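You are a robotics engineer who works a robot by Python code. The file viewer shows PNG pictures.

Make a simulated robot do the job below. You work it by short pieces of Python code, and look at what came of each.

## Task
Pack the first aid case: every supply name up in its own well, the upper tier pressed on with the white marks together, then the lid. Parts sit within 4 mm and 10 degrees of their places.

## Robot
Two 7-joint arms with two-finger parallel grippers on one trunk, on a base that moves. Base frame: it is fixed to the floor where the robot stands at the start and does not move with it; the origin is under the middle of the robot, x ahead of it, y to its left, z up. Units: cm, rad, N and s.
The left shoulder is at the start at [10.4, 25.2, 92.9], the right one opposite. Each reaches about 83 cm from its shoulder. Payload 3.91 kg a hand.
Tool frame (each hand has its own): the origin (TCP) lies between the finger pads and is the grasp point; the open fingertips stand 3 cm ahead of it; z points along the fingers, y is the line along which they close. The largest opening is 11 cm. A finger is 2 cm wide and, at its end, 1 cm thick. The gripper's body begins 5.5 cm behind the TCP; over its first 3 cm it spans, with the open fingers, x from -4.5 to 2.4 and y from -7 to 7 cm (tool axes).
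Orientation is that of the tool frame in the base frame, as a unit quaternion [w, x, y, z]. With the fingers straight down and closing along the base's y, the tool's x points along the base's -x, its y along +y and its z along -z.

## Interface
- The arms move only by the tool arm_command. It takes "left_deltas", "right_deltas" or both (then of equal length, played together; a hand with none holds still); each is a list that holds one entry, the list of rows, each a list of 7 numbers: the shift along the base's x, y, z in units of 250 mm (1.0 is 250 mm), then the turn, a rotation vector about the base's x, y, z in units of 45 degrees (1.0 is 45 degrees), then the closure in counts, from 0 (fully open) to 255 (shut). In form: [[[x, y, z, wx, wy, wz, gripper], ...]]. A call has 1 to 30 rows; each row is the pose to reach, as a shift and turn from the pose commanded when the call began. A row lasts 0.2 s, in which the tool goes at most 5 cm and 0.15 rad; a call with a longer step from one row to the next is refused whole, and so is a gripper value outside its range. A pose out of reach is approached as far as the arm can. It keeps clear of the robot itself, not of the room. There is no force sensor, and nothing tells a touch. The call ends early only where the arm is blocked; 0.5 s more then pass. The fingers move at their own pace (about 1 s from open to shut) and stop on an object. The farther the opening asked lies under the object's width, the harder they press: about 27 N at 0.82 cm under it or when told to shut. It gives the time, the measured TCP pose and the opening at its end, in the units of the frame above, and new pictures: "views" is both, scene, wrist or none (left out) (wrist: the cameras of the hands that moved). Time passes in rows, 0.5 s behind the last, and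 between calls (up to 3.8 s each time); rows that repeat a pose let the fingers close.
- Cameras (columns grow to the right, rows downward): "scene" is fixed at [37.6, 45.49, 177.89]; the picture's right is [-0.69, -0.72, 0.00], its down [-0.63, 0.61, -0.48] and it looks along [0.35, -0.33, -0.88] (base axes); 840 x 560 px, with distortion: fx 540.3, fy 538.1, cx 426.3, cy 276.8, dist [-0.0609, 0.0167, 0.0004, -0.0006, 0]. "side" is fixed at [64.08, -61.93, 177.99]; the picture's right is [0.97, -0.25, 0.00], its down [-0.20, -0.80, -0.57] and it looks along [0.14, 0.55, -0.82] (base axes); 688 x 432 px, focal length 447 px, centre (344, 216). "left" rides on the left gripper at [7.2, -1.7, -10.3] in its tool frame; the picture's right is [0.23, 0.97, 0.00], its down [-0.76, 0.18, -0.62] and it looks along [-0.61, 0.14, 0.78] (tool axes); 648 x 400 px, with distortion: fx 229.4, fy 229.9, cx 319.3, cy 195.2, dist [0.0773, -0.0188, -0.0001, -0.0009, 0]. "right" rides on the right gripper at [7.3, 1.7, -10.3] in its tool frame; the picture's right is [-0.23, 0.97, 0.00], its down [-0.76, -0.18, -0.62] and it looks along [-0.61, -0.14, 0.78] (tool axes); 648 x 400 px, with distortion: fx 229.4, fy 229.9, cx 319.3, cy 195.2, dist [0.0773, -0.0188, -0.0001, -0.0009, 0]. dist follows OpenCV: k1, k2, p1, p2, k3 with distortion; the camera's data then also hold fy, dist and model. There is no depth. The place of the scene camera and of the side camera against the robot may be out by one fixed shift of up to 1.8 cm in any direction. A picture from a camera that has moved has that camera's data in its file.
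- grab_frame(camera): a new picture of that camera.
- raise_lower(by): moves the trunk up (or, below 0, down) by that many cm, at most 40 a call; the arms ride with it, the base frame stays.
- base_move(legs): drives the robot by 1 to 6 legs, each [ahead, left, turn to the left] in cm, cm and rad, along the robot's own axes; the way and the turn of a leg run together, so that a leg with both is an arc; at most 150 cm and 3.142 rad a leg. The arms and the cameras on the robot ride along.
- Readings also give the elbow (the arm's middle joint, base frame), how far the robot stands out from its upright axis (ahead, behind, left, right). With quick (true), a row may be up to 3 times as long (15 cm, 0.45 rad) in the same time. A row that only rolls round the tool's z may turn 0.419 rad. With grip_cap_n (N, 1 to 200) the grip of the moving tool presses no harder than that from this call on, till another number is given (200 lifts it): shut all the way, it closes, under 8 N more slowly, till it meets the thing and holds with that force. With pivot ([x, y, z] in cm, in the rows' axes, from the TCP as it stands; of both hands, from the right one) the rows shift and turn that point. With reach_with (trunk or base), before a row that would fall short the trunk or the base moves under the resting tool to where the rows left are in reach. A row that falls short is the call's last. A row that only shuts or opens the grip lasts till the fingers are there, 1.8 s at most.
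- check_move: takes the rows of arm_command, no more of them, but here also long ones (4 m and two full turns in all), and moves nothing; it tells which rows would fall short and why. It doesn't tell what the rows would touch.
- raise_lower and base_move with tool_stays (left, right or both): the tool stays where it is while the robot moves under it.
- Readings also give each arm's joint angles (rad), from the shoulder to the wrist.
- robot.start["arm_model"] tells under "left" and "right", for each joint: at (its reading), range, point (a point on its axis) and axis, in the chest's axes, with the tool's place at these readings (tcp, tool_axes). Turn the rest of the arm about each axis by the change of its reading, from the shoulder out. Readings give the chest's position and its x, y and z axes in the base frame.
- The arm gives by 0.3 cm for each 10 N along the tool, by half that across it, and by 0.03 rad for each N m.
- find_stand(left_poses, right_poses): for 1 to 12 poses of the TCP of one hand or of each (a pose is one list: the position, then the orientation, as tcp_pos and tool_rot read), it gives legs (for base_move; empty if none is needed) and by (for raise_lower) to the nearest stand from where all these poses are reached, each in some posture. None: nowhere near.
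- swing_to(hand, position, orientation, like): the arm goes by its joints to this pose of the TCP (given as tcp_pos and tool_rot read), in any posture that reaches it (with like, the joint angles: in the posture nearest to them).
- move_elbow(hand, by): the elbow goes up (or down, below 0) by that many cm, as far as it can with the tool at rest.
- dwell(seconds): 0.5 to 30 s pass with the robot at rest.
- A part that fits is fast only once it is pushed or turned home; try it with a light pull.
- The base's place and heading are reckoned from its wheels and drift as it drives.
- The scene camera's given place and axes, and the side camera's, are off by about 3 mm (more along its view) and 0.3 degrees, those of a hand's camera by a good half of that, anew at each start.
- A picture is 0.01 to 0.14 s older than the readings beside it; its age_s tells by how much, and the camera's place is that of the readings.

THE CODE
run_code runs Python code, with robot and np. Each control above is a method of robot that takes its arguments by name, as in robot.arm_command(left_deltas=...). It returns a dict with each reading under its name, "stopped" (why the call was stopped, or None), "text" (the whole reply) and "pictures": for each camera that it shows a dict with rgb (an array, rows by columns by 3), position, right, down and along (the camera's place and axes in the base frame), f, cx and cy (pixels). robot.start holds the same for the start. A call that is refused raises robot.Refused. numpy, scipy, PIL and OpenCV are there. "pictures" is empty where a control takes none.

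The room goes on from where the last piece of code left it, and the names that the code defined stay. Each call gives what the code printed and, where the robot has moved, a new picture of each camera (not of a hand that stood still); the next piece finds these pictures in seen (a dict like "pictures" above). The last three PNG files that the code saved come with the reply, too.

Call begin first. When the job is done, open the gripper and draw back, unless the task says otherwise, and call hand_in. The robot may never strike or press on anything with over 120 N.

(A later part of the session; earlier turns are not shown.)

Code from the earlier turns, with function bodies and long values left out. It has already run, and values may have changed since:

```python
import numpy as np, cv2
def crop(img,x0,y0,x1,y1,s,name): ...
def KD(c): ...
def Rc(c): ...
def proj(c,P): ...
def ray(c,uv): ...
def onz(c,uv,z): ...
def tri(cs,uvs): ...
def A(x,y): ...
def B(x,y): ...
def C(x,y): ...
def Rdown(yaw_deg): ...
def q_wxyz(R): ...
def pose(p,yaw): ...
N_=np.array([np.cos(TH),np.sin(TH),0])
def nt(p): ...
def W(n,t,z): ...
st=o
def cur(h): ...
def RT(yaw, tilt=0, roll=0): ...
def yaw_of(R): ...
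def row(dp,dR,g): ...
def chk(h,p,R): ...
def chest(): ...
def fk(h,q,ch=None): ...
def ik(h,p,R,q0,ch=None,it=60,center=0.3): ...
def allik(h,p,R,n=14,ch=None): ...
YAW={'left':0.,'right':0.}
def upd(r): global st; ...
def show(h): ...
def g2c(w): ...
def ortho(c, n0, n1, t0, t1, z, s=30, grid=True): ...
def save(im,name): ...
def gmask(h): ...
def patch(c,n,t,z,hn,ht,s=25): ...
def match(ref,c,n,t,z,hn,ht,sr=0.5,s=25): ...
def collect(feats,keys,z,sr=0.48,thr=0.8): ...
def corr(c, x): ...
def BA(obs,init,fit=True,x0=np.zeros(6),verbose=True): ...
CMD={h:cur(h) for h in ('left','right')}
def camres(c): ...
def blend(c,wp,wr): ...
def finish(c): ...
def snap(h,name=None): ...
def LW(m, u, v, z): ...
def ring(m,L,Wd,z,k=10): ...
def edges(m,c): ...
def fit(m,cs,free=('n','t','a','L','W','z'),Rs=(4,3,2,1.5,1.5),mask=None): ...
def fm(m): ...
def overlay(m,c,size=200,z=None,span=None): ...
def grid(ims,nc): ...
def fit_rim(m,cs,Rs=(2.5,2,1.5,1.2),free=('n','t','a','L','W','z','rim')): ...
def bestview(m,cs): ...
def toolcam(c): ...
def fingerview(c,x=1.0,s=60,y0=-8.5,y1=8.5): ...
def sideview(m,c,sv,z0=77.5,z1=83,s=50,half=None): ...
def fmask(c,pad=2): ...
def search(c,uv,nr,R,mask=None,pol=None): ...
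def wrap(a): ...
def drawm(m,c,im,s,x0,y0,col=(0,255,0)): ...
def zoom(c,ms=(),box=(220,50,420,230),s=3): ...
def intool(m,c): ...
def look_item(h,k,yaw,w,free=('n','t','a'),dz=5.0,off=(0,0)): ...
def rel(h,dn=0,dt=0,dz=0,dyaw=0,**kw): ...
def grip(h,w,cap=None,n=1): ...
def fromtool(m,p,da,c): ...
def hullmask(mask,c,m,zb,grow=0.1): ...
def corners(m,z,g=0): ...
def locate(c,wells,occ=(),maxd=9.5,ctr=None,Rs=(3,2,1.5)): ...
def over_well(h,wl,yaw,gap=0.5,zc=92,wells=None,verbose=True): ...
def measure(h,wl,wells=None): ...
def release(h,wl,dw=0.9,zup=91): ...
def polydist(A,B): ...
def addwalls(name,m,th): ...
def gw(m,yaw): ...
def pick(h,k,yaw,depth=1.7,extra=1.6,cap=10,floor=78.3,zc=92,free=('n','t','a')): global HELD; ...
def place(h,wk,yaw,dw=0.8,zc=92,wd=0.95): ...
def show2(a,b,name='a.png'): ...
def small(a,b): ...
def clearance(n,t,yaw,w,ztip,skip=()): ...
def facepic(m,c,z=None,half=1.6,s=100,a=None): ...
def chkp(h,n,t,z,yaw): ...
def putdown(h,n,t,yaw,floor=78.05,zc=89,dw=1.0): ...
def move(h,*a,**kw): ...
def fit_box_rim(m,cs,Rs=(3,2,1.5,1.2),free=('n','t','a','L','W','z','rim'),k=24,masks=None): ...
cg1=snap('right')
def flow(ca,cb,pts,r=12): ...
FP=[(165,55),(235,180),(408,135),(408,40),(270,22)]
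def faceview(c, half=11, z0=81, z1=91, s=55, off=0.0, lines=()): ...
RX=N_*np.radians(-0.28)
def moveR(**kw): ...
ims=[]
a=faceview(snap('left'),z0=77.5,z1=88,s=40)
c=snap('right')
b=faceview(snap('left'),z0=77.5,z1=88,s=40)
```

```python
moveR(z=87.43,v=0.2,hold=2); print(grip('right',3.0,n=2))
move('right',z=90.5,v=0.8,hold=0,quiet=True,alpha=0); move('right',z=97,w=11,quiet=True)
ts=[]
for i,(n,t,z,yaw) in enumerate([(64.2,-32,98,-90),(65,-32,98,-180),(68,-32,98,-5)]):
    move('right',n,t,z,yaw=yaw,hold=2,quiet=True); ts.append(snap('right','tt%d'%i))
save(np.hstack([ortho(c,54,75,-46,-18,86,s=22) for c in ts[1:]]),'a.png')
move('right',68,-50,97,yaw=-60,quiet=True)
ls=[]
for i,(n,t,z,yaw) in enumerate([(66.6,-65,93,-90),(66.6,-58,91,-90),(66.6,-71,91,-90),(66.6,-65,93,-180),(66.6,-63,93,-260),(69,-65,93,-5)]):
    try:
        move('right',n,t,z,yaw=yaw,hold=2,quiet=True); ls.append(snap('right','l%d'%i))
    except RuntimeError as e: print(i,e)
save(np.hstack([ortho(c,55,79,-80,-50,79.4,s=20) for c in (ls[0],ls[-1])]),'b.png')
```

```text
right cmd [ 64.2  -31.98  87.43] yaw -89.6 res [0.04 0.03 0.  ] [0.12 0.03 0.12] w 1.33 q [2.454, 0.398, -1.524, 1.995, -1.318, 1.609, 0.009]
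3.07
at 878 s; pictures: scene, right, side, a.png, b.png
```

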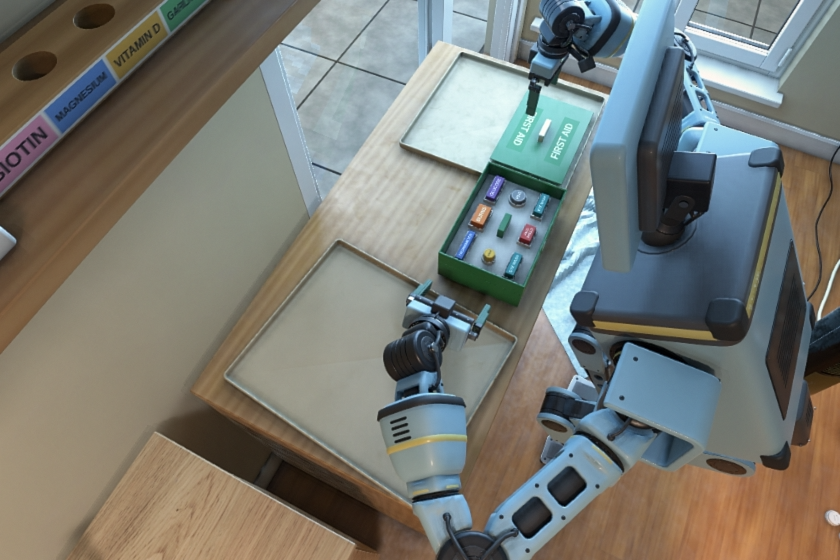

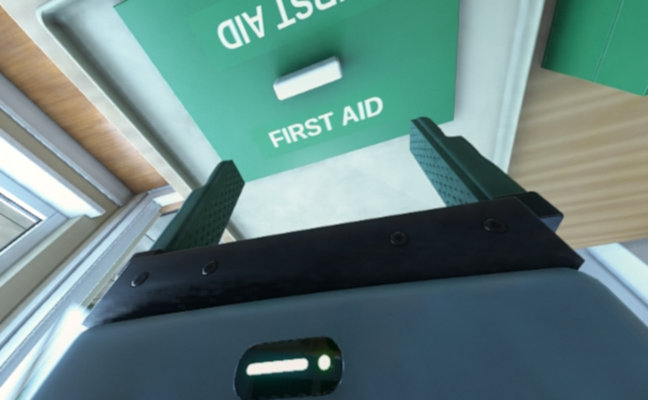

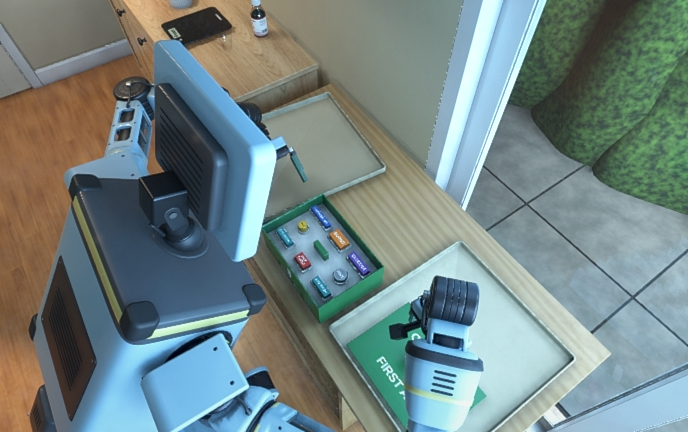

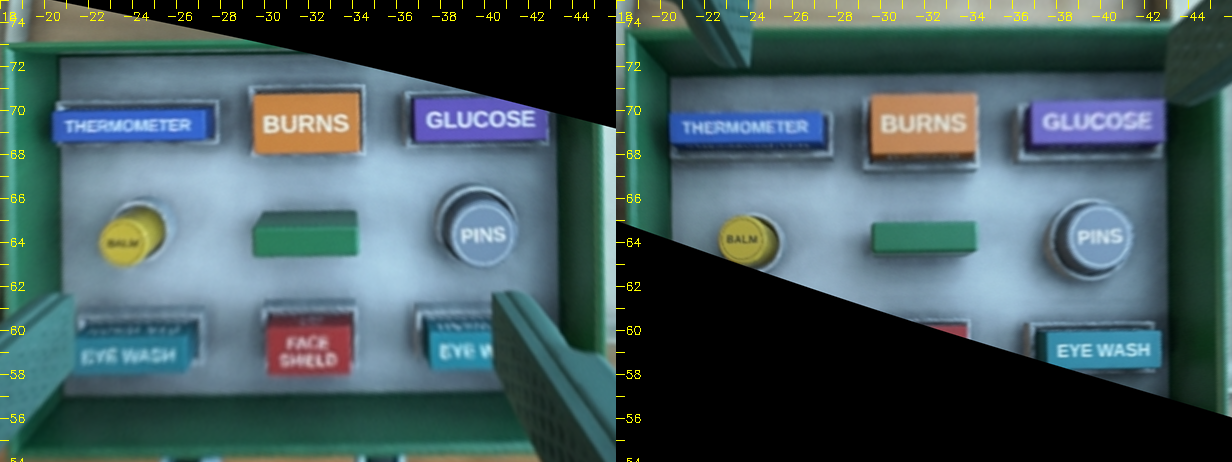

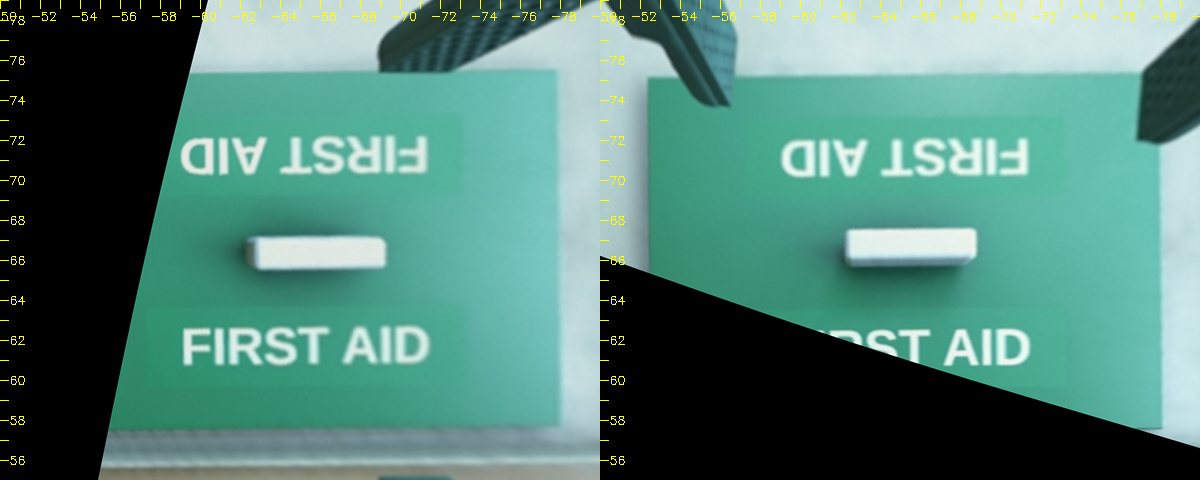

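```python
LID=fit(dict(s='b',n=66.45,t=-65.2,a=.5,L=25.5,W=17.8,z=79.35,side=.31),ls,Rs=(4,3,2,1.5)); print('lid',fm(LID))
LH=fit(dict(s='b',n=66.45,t=-65.2,a=.5,L=5.8,W=1.35,z=82.0,side=1.5),ls,Rs=(6,5,4,3,2,1.5)); print('handle',fm(LH))
move('right',LID['n'],LID['t'],91,yaw=-90+LID['a'],w=3.2,quiet=True)
move('right',z=LH['z']+4.3,hold=2); c=snap('right'); m=fit(LH,[c],free=('n','t','a'),Rs=(3,2,1.5)); print(fm(m),intool(m,c))
save(np.hstack([overlay(LH,c_,200) for c_ in ls]),'a.png')
```

```text
lid n=66.48 t=-65.21 a=0.46 L=25.71 W=17.96 z=79.25 rms=0.36 cnt=136.00
handle n=66.52 t=-65.28 a=0.23 L=5.90 W=1.43 z=81.45 rms=0.53 cnt=259.00
right cmd [ 66.49 -65.22  85.75] yaw -89.5 res [-0.01 -0.05  0.03] [ 0.07 -0.09 -0.05] w 3.15 q [2.005, 1.267, -1.075, 2.042, -1.496, 1.855, -0.826]
n=66.57 t=-65.31 a=0.34 L=5.90 W=1.43 z=81.45 rms=0.37 cnt=45.00 (array([-0.07,  0.04,  4.3 ]), np.float64(89.93110360598695))
at 883 s; pictures: scene, right, side, a.png
```

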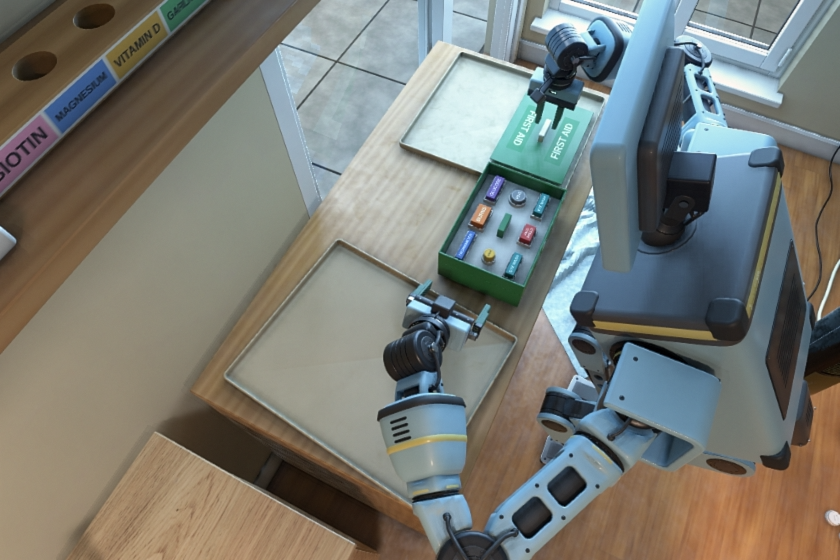

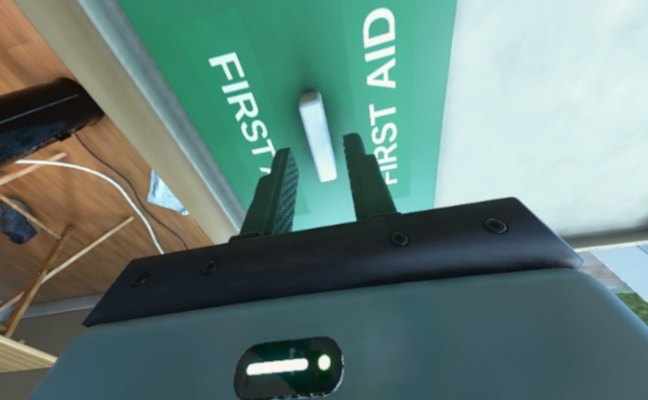

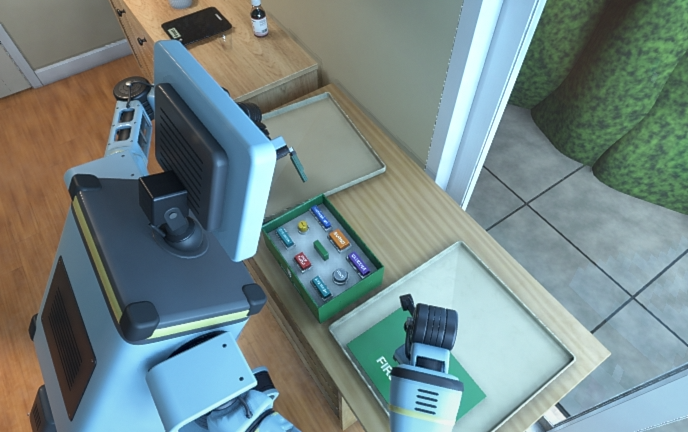

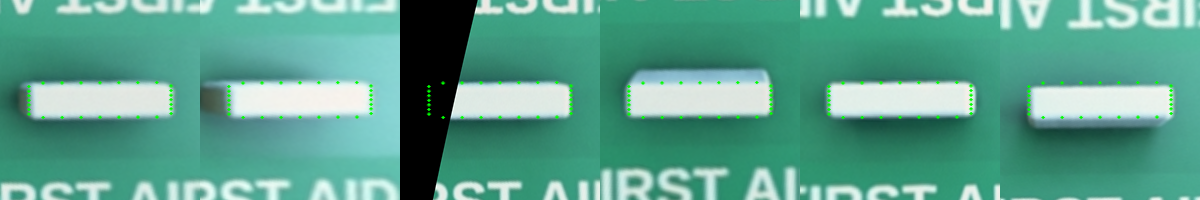

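```python
move('right',66.53,-65.27,82.75,v=0.8,hold=2,alpha=0); c=snap('right'); m=fit(LH,[c],free=('n','t','a'),Rs=(3,2,1.5)); print(fm(m),intool(m,c))
print(grip('right',0,cap=10,n=2)); print(grip('right',0,cap=200,n=3))
lg1=snap('right'); print(nt(lg1['bp']),np.degrees(nt((lg1['bR']*RT(YAW['right']).inv()).as_rotvec())))
move('right',z=84.2,v=0.4,hold=3,alpha=0); lg2=snap('right')
LP=[(200,50),(235,110),(380,30),(385,85),(310,95)]
print(np.array(flow(lg1,lg2,LP)).ravel())
```

```text
right cmd [ 66.53 -65.27  82.75] yaw -89.5 res [ 0.06  0.08 -0.1 ] [ 0.07 -0.09 -0.05] w 3.15 q [1.937, 1.283, -1.1, 2.061, -1.548, 1.782, -0.834]
n=66.59 t=-65.31 a=1.21 L=5.90 W=1.43 z=81.45 rms=0.38 cnt=45.00 (array([-0.13,  0.05,  1.24]), np.float64(90.78448583041461))
1.39
1.36
[[ 66.55 -65.19  82.7 ]] [[ 0.16 -0.09 -0.02]]
right cmd [ 66.53 -65.27  84.2 ] yaw -89.5 res [ 0.06 -0.11  0.04] [ 0.07 -0.09 -0.05] w 1.36 q [1.963, 1.276, -1.079, 2.049, -1.524, 1.82, -0.834]
[ 0.5   0.25  0.    0.    0.    0.    0.    0.    0.5  -0.25]
at 889 s; pictures: scene, right, side
```

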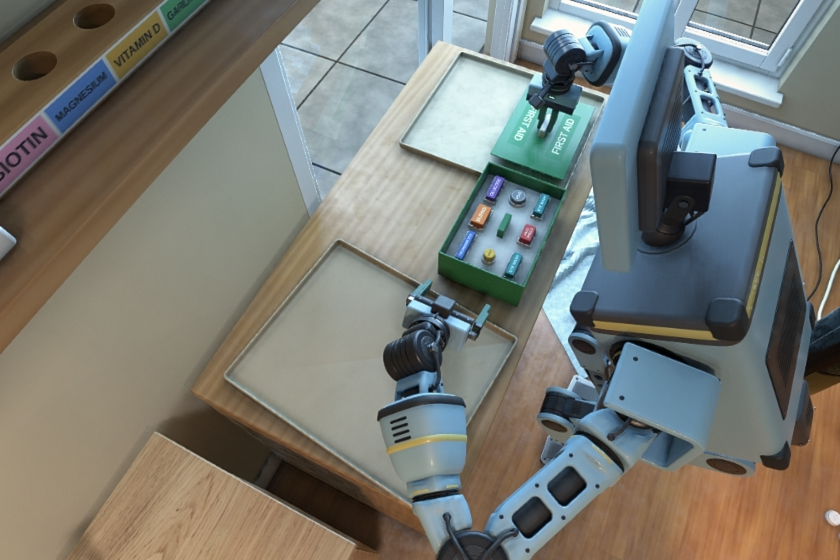

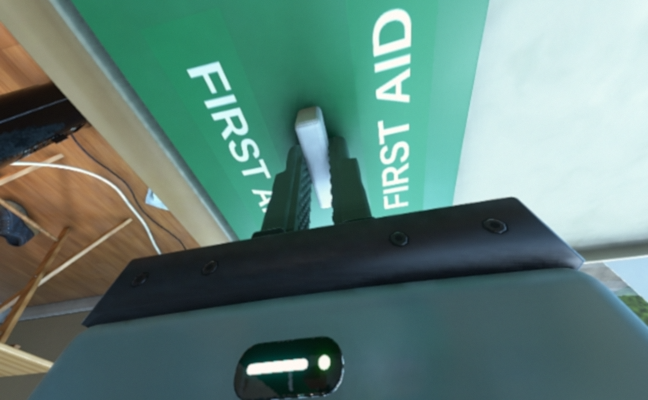

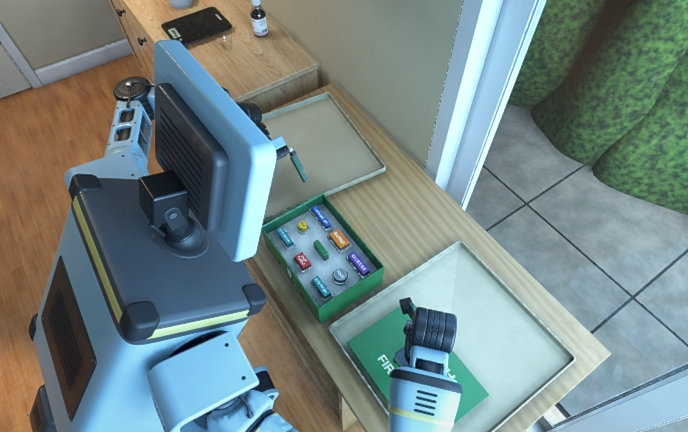

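```python
move('left',65.3,-10.0,91,hold=1,quiet=True)
move('right',z=94.3,v=1.2,hold=1,quiet=True)
move('right',64.18,-31.90,94.3,yaw=-89.6,v=1.8,hold=3); print(np.array(flow(lg1,snap('right'),LP)).ravel())
RX=np.zeros(3)
moveR(z=92.3,v=0.5,hold=3)
cl=snap('left'); save(faceview(cl,z0=84.5,z1=91),'a.png')
```

```text
right cmd [ 64.18 -31.9   94.3 ] yaw -89.6 res [ 0.1  -0.07  0.1 ] [ 0.07 -0.09  0.01] w 1.36 q [2.552, 0.384, -1.428, 1.908, -1.19, 1.712, -0.021]
[ 3.    6.75  0.    0.    0.   -0.25  0.    0.   -2.5  -0.25]
right cmd [ 64.19 -31.91  92.3 ] yaw -89.6 res [-0.03 -0.03 -0.08] [ 0.07 -0.09  0.01] w 1.36 q [2.515, 0.389, -1.45, 1.941, -1.232, 1.682, -0.009]
at 900 s; pictures: scene, right, left, side, a.png
```

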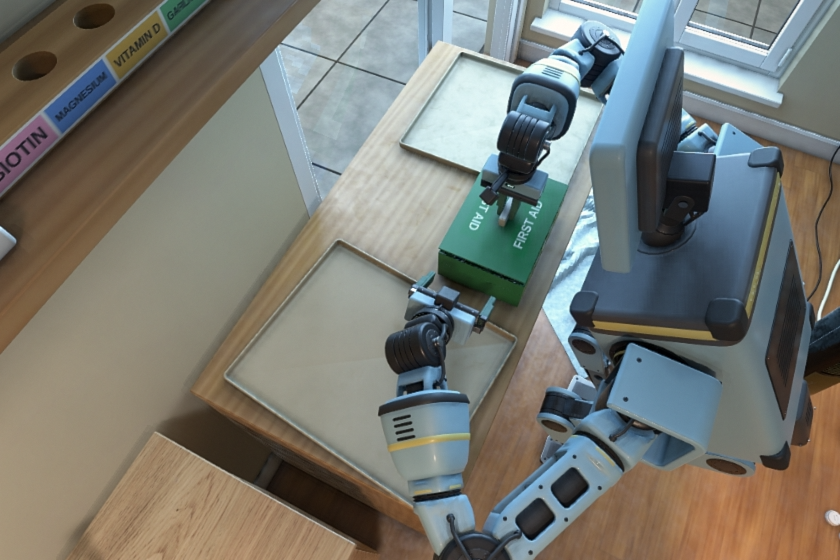

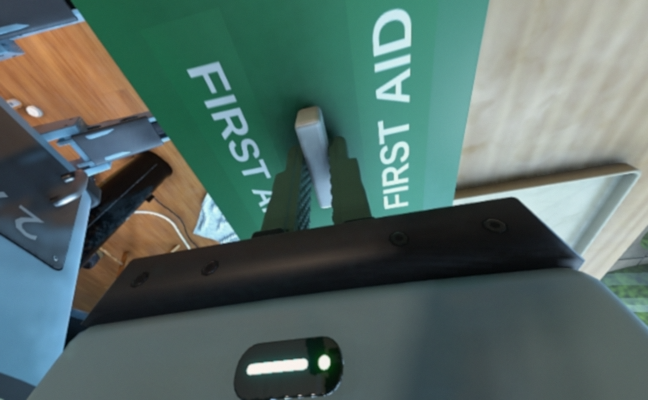

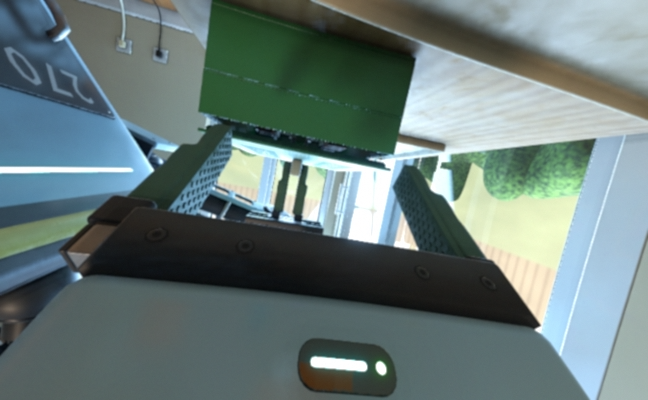

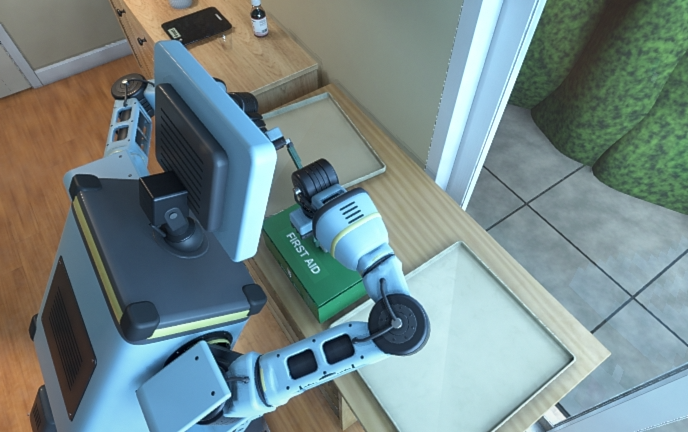

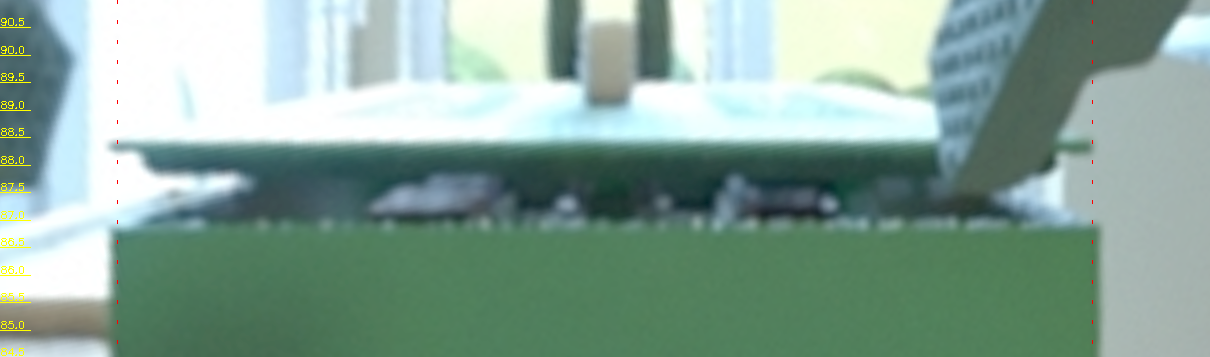

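```python
LP=[(208,75),(235,110),(380,30),(385,85),(395,190)]
ims=[]
for z in (91.5,91.15,90.9):
    moveR(n=64.14,t=-31.90,z=z,v=0.2,hold=3); c=snap('right'); print('   z blended %.2f'%c['bp'][2],np.array(flow(lg1,c,LP)).ravel())
    ims.append(faceview(snap('left'),z0=86,z1=88.7))
save(np.vstack(ims),'a.png')
```

```text
right cmd [ 64.14 -31.9   91.5 ] yaw -89.6 res [0.07 0.05 0.05] [ 0.07 -0.09  0.01] w 1.36 q [2.505, 0.389, -1.457, 1.948, -1.246, 1.672, -0.005]
   z blended 91.55 [ 0.    0.    0.    0.    0.   -0.25  0.    0.    0.    0.  ]
right cmd [ 64.14 -31.9   91.15] yaw -89.6 res [ 0.11 -0.   -0.06] [ 0.07 -0.09  0.01] w 1.36 q [2.498, 0.391, -1.463, 1.957, -1.253, 1.667, -0.002]
   z blended 91.02 [ 0.    0.    0.    0.    0.   -0.25  0.    0.    0.    0.  ]
right cmd [ 64.14 -31.9   90.9 ] yaw -89.6 res [-0.1  -0.04  0.15] [ 0.07 -0.09  0.01] w 1.36 q [2.494, 0.393, -1.464, 1.958, -1.257, 1.665, -0.002]
   z blended 90.98 [ 0.    0.    0.    0.    0.   -0.25  0.    0.    0.    0.  ]
at 904 s; pictures: scene, right, side, a.png
```

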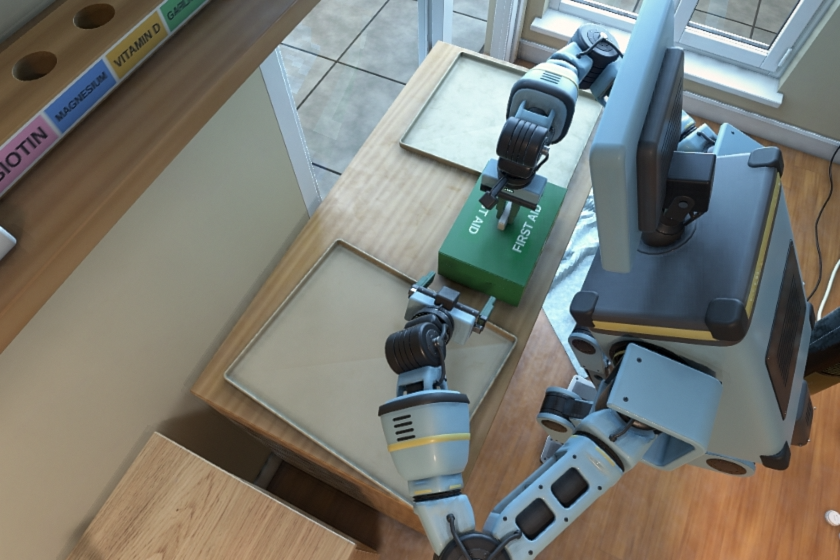

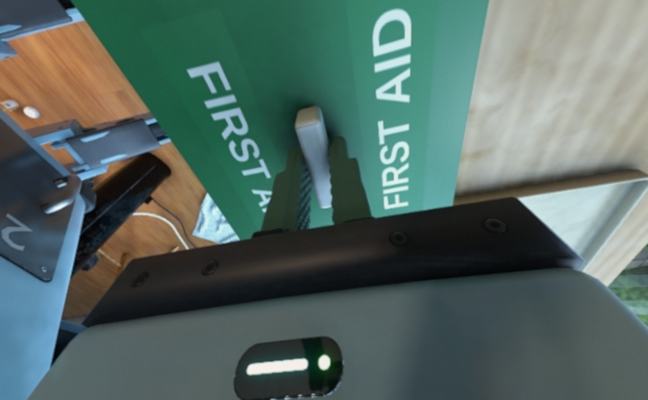

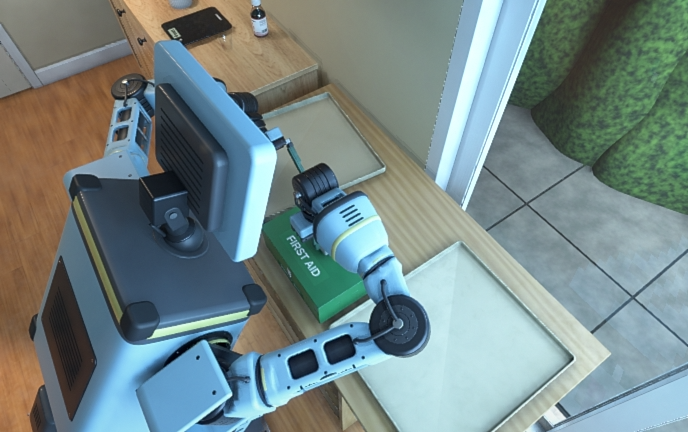

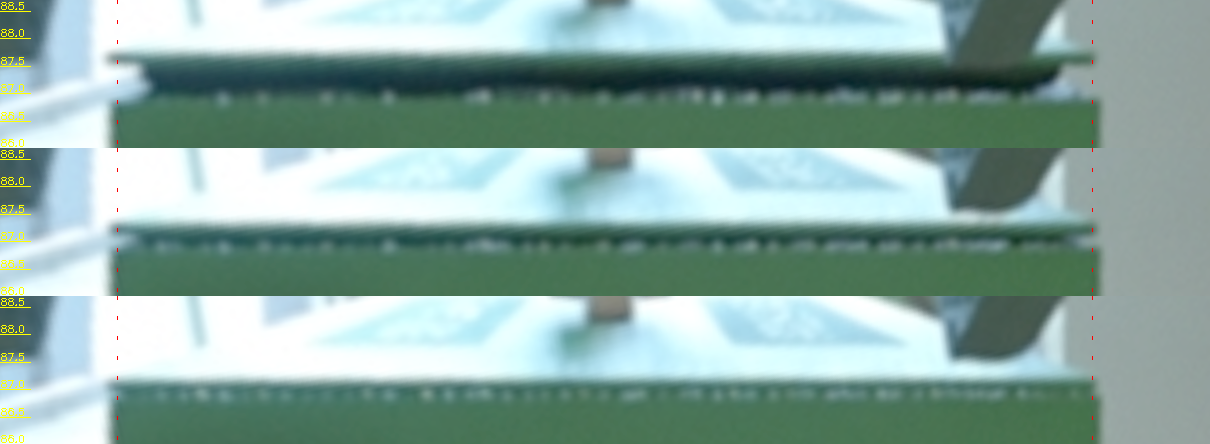

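```python
ims=[]
for z in (90.4,89.75):
    moveR(z=z,v=0.15,hold=4); c=snap('right'); print('   z blended %.2f'%c['bp'][2],np.array(flow(lg1,c,LP)).ravel())
ims.append(faceview(snap('left'),z0=86,z1=88.7))
moveR(z=90.98,v=0.2,hold=2)
moveR(z=91.35,v=0.1,hold=4); c=snap('right'); print('   z blended %.2f'%c['bp'][2],np.array(flow(lg1,c,LP)).ravel())
ims.append(faceview(snap('left'),z0=86,z1=88.7))
save(np.vstack(ims),'a.png')
```

```text
right cmd [ 64.14 -31.9   90.4 ] yaw -89.6 res [-0.07 -0.02  0.65] [ 0.23 -0.12  0.1 ] w 1.36 q [2.492, 0.391, -1.463, 1.955, -1.258, 1.667, -0.003]
   z blended 90.98 [ 0.    0.    0.    0.    0.   -0.25  0.    0.    0.    0.  ]
right cmd [ 64.14 -31.9   89.75] yaw -89.6 res [-0.14 -0.    1.3 ] [ 0.11 -0.35  0.01] w 1.36 q [2.492, 0.391, -1.463, 1.958, -1.262, 1.667, -0.002]
   z blended 91.01 [-0.25  0.25 -0.25  0.25 -0.25 -0.25 -0.25  0.    0.   -0.25]
right cmd [ 64.14 -31.9   90.98] yaw -89.6 res [-0.13 -0.01  0.07] [ 0.04 -0.25  0.01] w 1.36 q [2.492, 0.391, -1.461, 1.96, -1.26, 1.667, 0.002]
right cmd [ 64.14 -31.9   91.35] yaw -89.6 res [ 0.    0.03 -0.02] [ 0.07 -0.09  0.1 ] w 1.36 q [2.498, 0.389, -1.456, 1.953, -1.251, 1.674, 0.0]
   z blended 91.29 [ 0.    0.25  0.    0.25 -0.25 -0.25  0.    0.    0.    0.  ]
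at 912 s; pictures: scene, right, side, a.png
```

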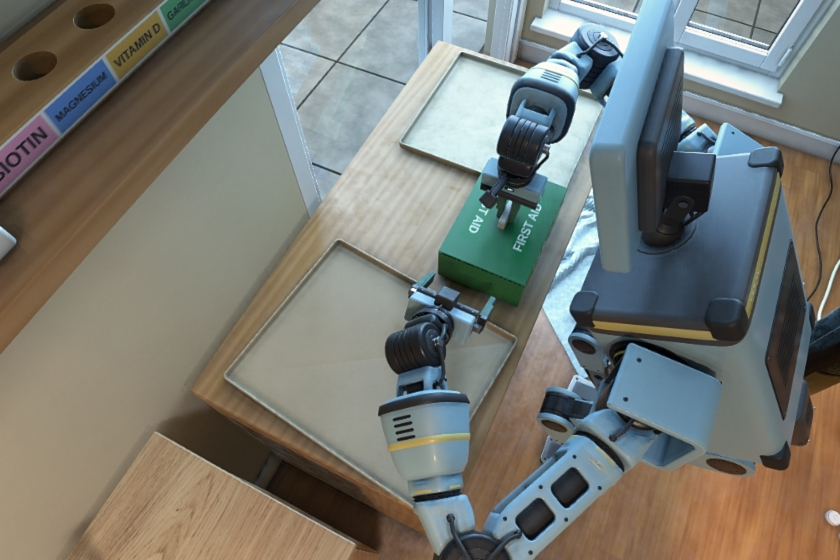

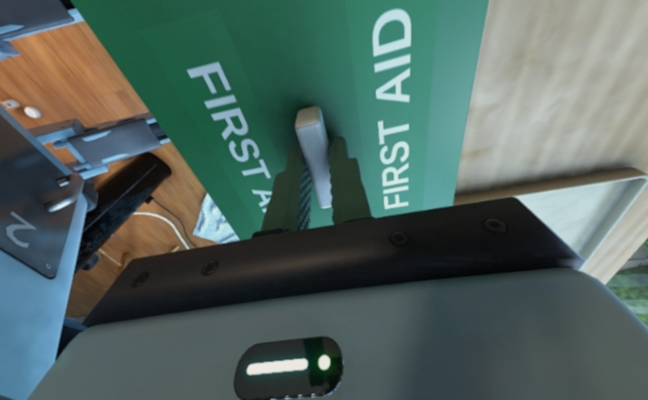

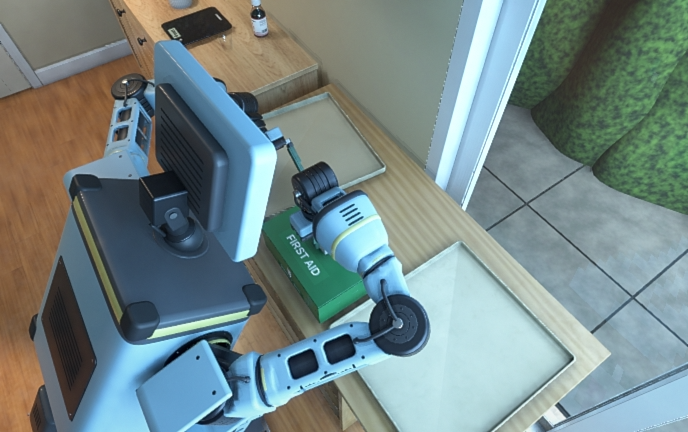

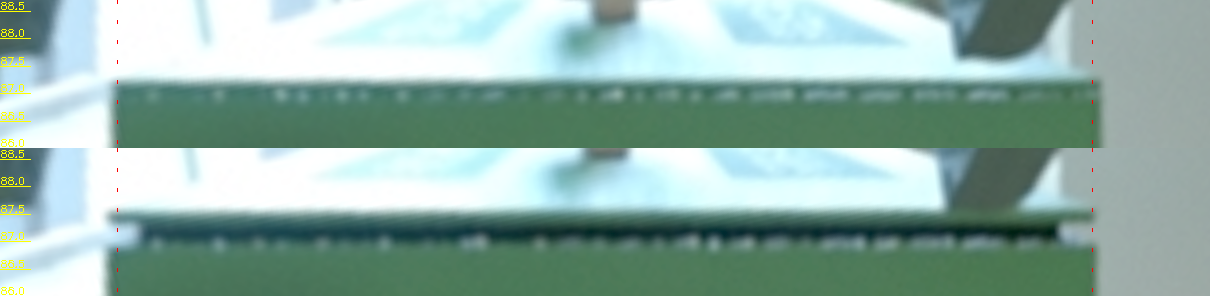

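```python
def seam():
    c=snap('left'); im=faceview(c,z0=82,z1=89,s=100).astype(float)
    # height of lid's top edge over the lower seam of the case, at far and near side
    out=[]
    for x0,x1 in ((350,700),(1200,1550)):
        p=im[:,x0:x1,0].mean(1); g=np.diff(cv2.GaussianBlur(p.reshape(-1,1),(0,0),3).ravel())
        i=100+np.argmin(g[100:220]); lo=cv2.GaussianBlur(p.reshape(-1,1),(0,0),4).ravel(); j=520+np.argmax(lo[520:610])
        out.append(round((j-i)/100,2))
    return out
for z in (90.9,89.75,90.9,91.0,91.08,91.16,91.24,91.32):
    moveR(z=z,v=0.15,hold=5 if z<90 else 3,quiet=True); print(z,'tcp z',st['right_tcp_pos'][2],'lid over lower seam',seam())
```

```text
90.9 tcp z 90.99 lid over lower seam [np.float64(3.4), np.float64(3.86)]
89.75 tcp z 90.98 lid over lower seam [np.float64(3.44), np.float64(3.85)]
90.9 tcp z 90.98 lid over lower seam [np.float64(3.52), np.float64(3.86)]
91.0 tcp z 90.98 lid over lower seam [np.float64(3.51), np.float64(3.85)]
91.08 tcp z 91.02 lid over lower seam [np.float64(3.52), np.float64(3.88)]
91.16 tcp z 91.0 lid over lower seam [np.float64(3.57), np.float64(3.93)]
91.24 tcp z 91.14 lid over lower seam [np.float64(4.51), np.float64(4.07)]
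91.32 tcp z 91.15 lid over lower seam [np.float64(4.55), np.float64(4.11)]
at 924 s; pictures: scene, side
```

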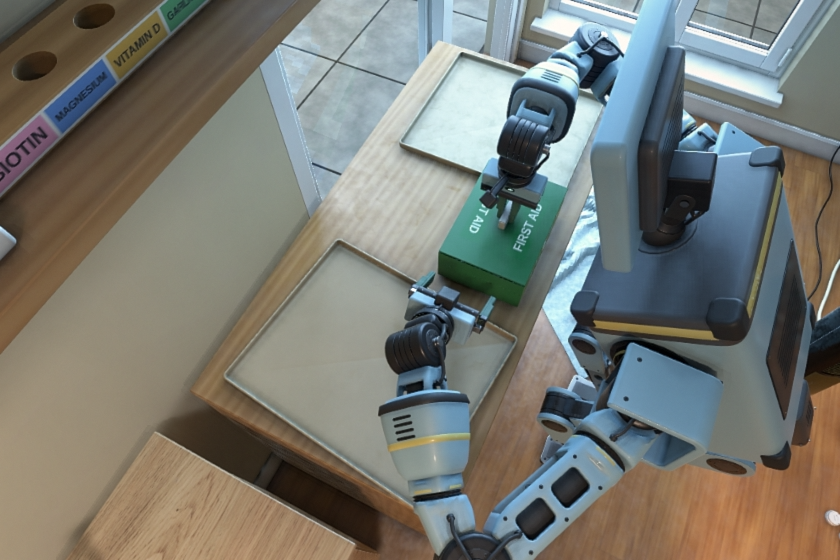

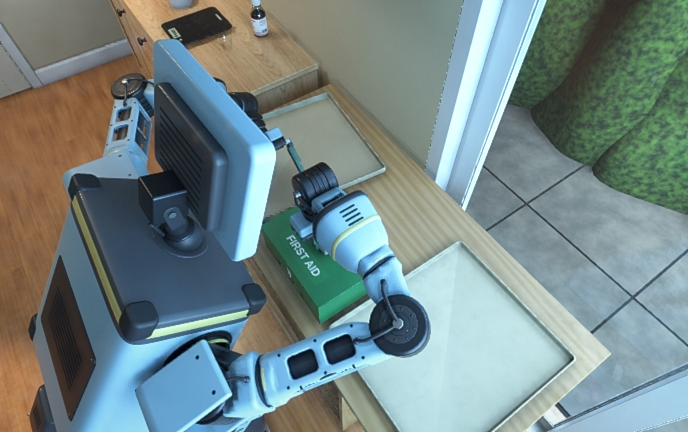

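```python
moveR(n=64.16,t=-31.91,z=90.95,v=0.15,hold=2,quiet=True); print(seam())
for z in (89.6,89.3,89.0):
    moveR(z=z,v=0.15,hold=4); c=snap('right'); print('   z blended %.2f'%c['bp'][2],np.array(flow(lg1,c,LP)).ravel(),seam())
zs=st['right_tcp_pos'][2]
moveR(z=zs,v=0.25,hold=2,quiet=True)
moveR(z=zs+0.25,v=0.1,hold=4); print(seam())
save(faceview(snap('left'),z0=82.5,z1=88.7),'a.png')
```

```text
[np.float64(3.52), np.float64(3.86)]
right cmd [ 64.16 -31.91  89.6 ] yaw -89.6 res [0.02 0.01 1.3 ] [ 0.33 -0.47  0.01] w 1.36 q [2.484, 0.394, -1.463, 1.962, -1.271, 1.662, -0.002]
   z blended 90.92 [-0.5   0.75 -0.25  0.75 -0.25 -0.25 -0.25  0.25  0.25  0.25] [np.float64(3.39), np.float64(3.87)]
right cmd [ 64.16 -31.91  89.3 ] yaw -89.6 res [-0.05  0.03  1.29] [ 0.29 -0.21  0.01] w 1.36 q [2.477, 0.394, -1.468, 1.963, -1.276, 1.658, -0.002]
   z blended 90.47 [-2.75  2.75 -2.    3.25  1.5   1.5   1.5   2.75  1.5   4.  ] [np.float64(3.39), np.float64(3.85)]
right cmd [ 64.16 -31.91  89.  ] yaw -89.6 res [0.   0.08 1.22] [ 0.36 -0.31  0.1 ] w 1.36 q [2.473, 0.394, -1.468, 1.965, -1.281, 1.656, 0.0]
   z blended 90.29 [-3.5   3.25 -2.25  4.    2.    1.75  2.    3.5   2.    5.  ] [np.float64(3.39), np.float64(3.87)]
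right cmd [ 64.16 -31.91  90.47] yaw -89.6 res [0.05 0.04 0.08] [ 0.07 -0.09 -0.06] w 1.36 q [2.475, 0.391, -1.466, 1.963, -1.274, 1.662, 0.003]
[np.float64(3.45), np.float64(3.85)]
at 935 s; pictures: scene, right, side, a.png
```

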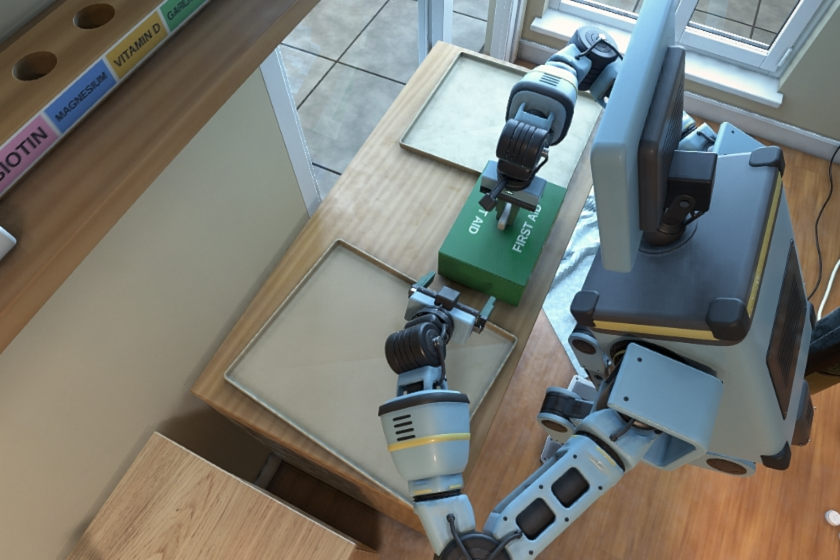

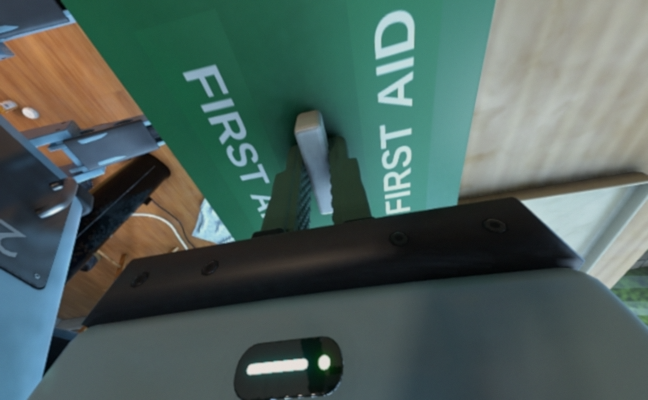

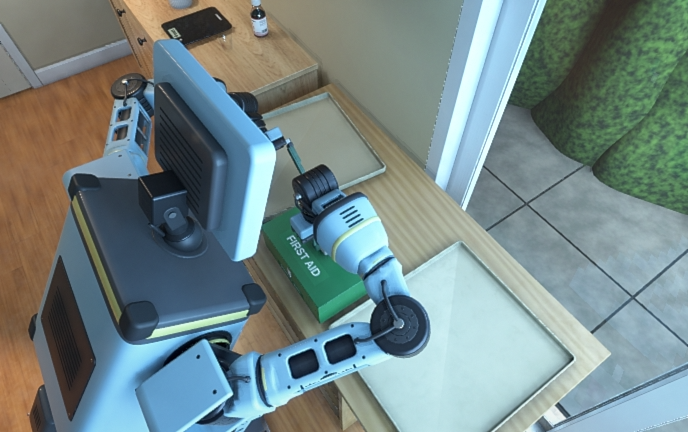

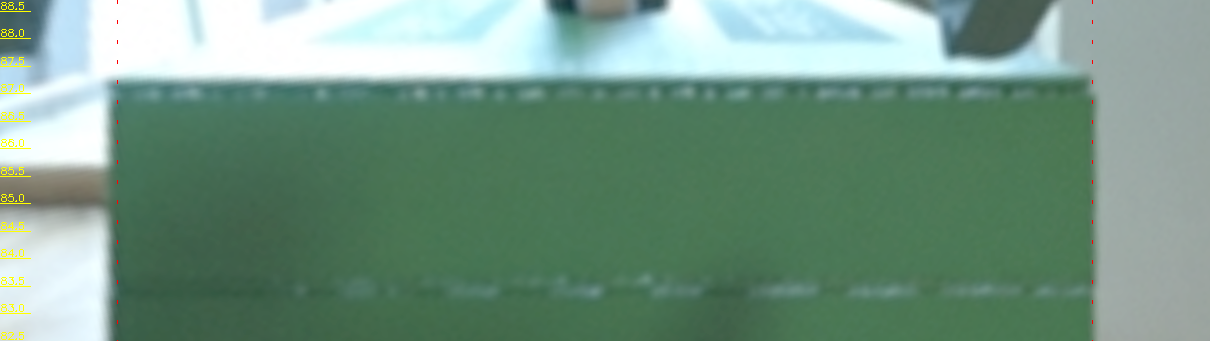

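```python
z0=nt(CMD['right'][0])[0][2]
print(np.array(flow(lg1,snap('right'),LP)).ravel())
for dz in (0.12,0.24,0.36):
    moveR(z=z0+dz,v=0.1,hold=3); c=snap('right'); print('   z blended %.2f'%c['bp'][2],np.array(flow(lg1,c,LP)).ravel(),seam())
save(faceview(snap('left'),z0=82.5,z1=88.7),'a.png')
```

```text
[-3.25  3.25 -2.25  4.    2.    2.    2.    3.75  2.    5.  ]
right cmd [ 64.16 -31.91  90.59] yaw -89.6 res [0.15 0.12 0.04] [0.  0.  0.1] w 1.36 q [2.477, 0.391, -1.464, 1.962, -1.272, 1.665, 0.0]
   z blended 90.62 [-3.25  3.25 -2.25  4.    2.    2.25  2.    3.75  2.    5.  ] [np.float64(3.53), np.float64(3.97)]
right cmd [ 64.16 -31.91  90.71] yaw -89.6 res [ 0.16  0.06 -0.03] [ 0.07 -0.09  0.01] w 1.36 q [2.478, 0.391, -1.463, 1.96, -1.271, 1.667, 0.002]
   z blended 90.65 [-3.25  3.25 -2.25  4.    2.    2.25  2.    3.75  2.    5.  ] [np.float64(3.66), np.float64(4.07)]
right cmd [ 64.16 -31.91  90.83] yaw -89.6 res [ 0.1   0.03 -0.09] [ 0.07 -0.09  0.01] w 1.36 q [2.48, 0.393, -1.461, 1.963, -1.267, 1.669, 0.002]
   z blended 90.73 [-3.5   3.   -2.25  4.    2.25  2.    2.    3.75  2.    5.  ] [np.float64(3.8), np.float64(4.21)]
at 939 s; pictures: scene, right, side, a.png
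```

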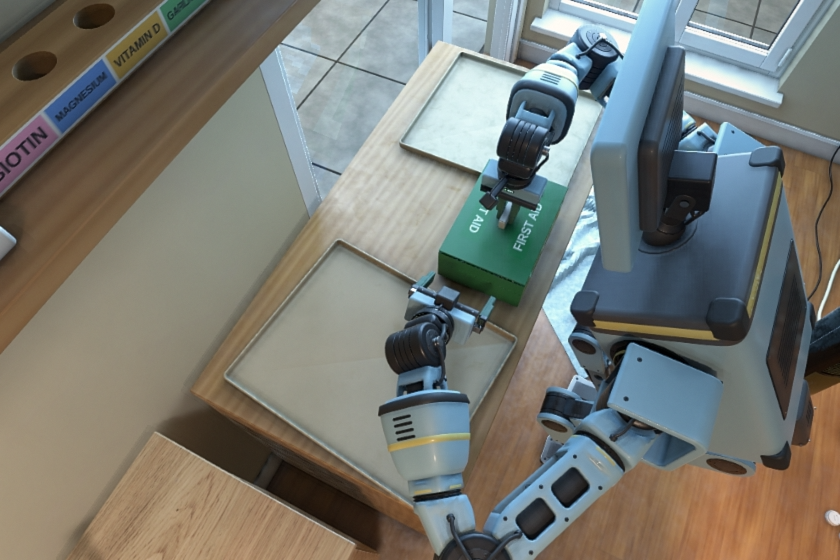

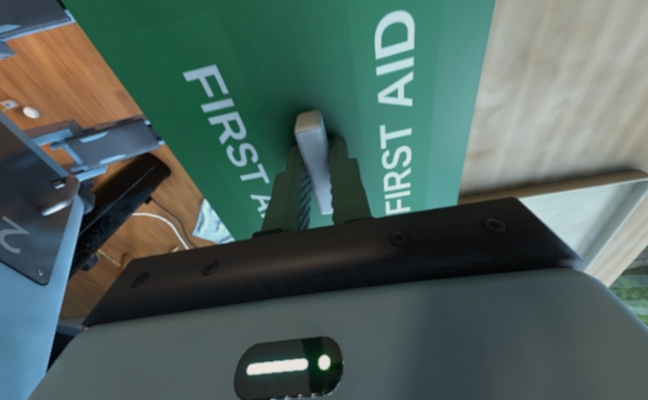

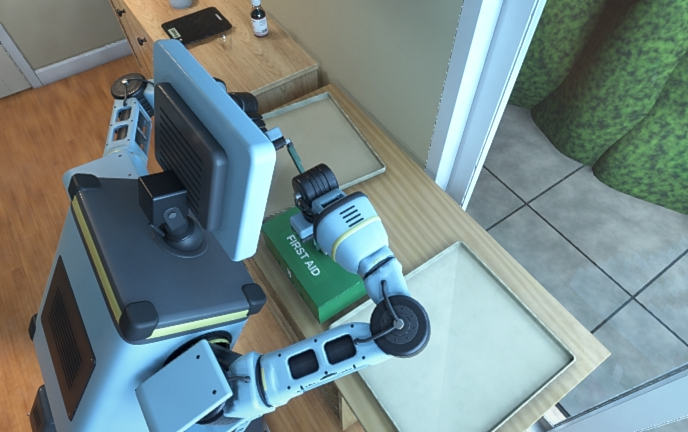

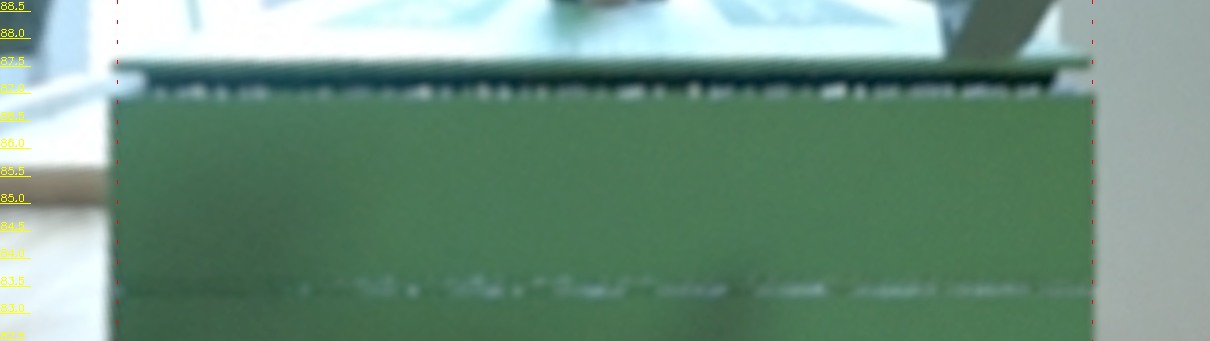

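```python
def spans(zs=(86.3,),n=1):
    c=snap('left'); im=faceview(c,z0=85.5,z1=88.5,s=100,half=10.5); return im
moveR(z=90.42,v=0.1,hold=3); print(grip('right',3.0,n=3))
moveR(z=94.5,v=0.8,hold=3)
c=snap('right'); lh=dict(LH); lh.update(n=64.17,t=-31.96,z=LH['z']+(90.98-82.7),a=0.4)
m=fit(lh,[c],free=('n','t','a'),Rs=(3,2,1.5)); print(fm(m),intool(m,c))
im=spans(); save(np.hstack([im[:,:500],im[:,-500:]]),'a.png')
```

```text
right cmd [ 64.16 -31.91  90.42] yaw -89.6 res [ 0.12  0.07 -0.12] [ 0.29 -0.21  0.17] w 1.36 q [2.471, 0.394, -1.464, 1.967, -1.278, 1.66, 0.002]
3.06
right cmd [ 64.16 -31.91  94.5 ] yaw -89.6 res [ 0.12 -0.04 -0.09] [0.05 0.32 0.17] w 3.06 q [2.534, 0.382, -1.426, 1.906, -1.197, 1.714, -0.024]
n=64.31 t=-32.03 a=0.58 L=5.90 W=1.43 z=89.73 rms=0.31 cnt=45.00 (array([-0.08,  0.06,  4.63]), np.float64(89.98092694169748))
at 944 s; pictures: scene, right, side, a.png
```

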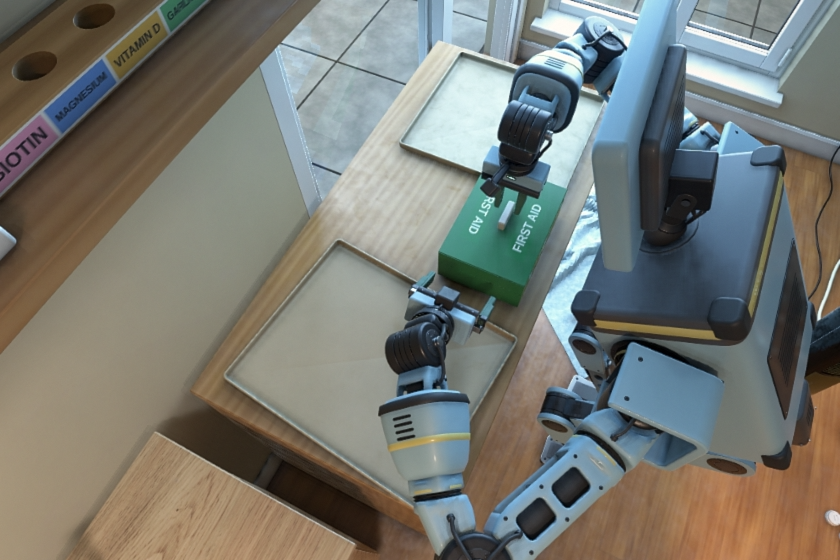

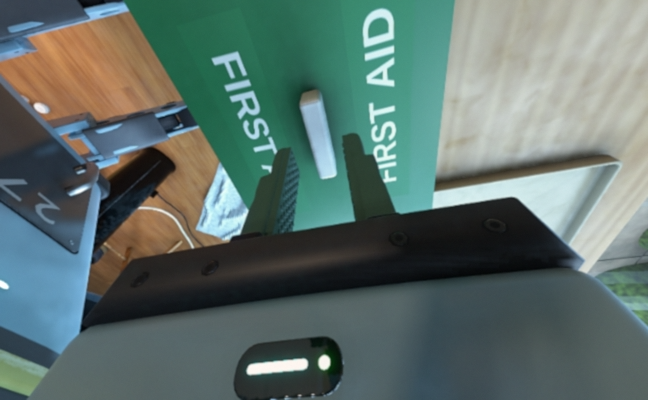

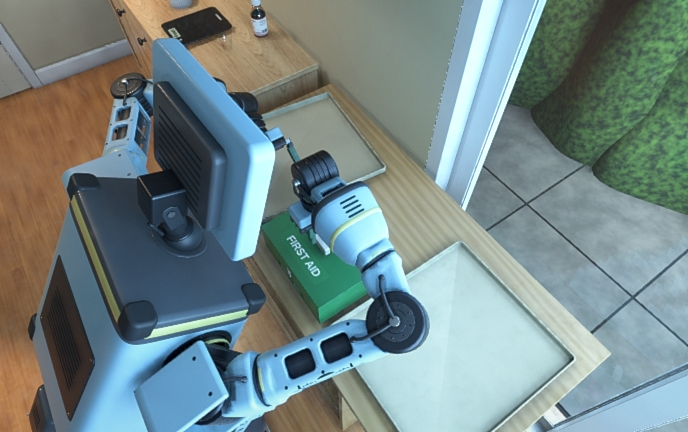

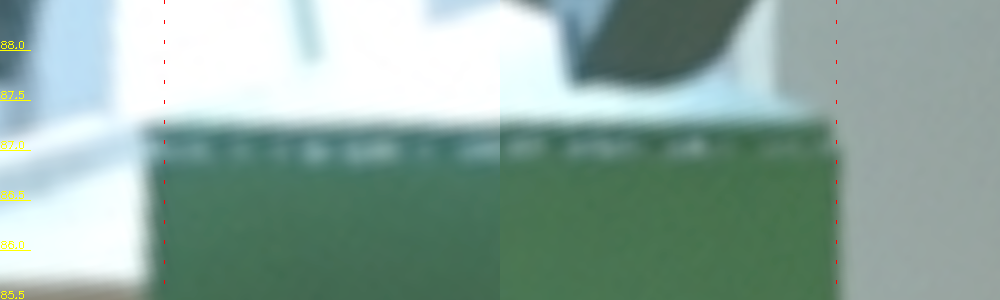

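```python
moveR(n=64.20,t=-31.99,z=90.65,v=0.6,hold=3)
print(grip('right',0,cap=10,n=2)); print(grip('right',0,cap=200,n=3))
moveR(z=90.85,v=0.1,hold=2,quiet=True)
moveR(n=64.13,t=-31.93,z=90.85,v=0.1,hold=3); ims=[spans()]
moveR(z=90.6,v=0.1,hold=3); ims.append(spans()); lg3=snap('right')
save(np.vstack([np.hstack([im[70:220,:500],im[70:220,-500:]]) for im in ims]),'a.png')
```

```text
right cmd [ 64.2  -31.99  90.65] yaw -89.6 res [ 0.05 -0.04  0.04] [0.05 0.32 0.17] w 3.06 q [2.471, 0.393, -1.466, 1.958, -1.271, 1.663, -0.007]
1.4
1.36
right cmd [ 64.13 -31.93  90.85] yaw -89.6 res [ 0.08 -0.1  -0.16] [-0.07  0.09  0.1 ] w 1.36 q [2.473, 0.393, -1.466, 1.962, -1.272, 1.663, -0.002]
right cmd [ 64.13 -31.93  90.6 ] yaw -89.6 res [ 0.08 -0.1   0.09] [-0.07  0.09  0.1 ] w 1.36 q [2.471, 0.393, -1.466, 1.96, -1.274, 1.665, -0.003]
at 953 s; pictures: scene, right, side, a.png
```

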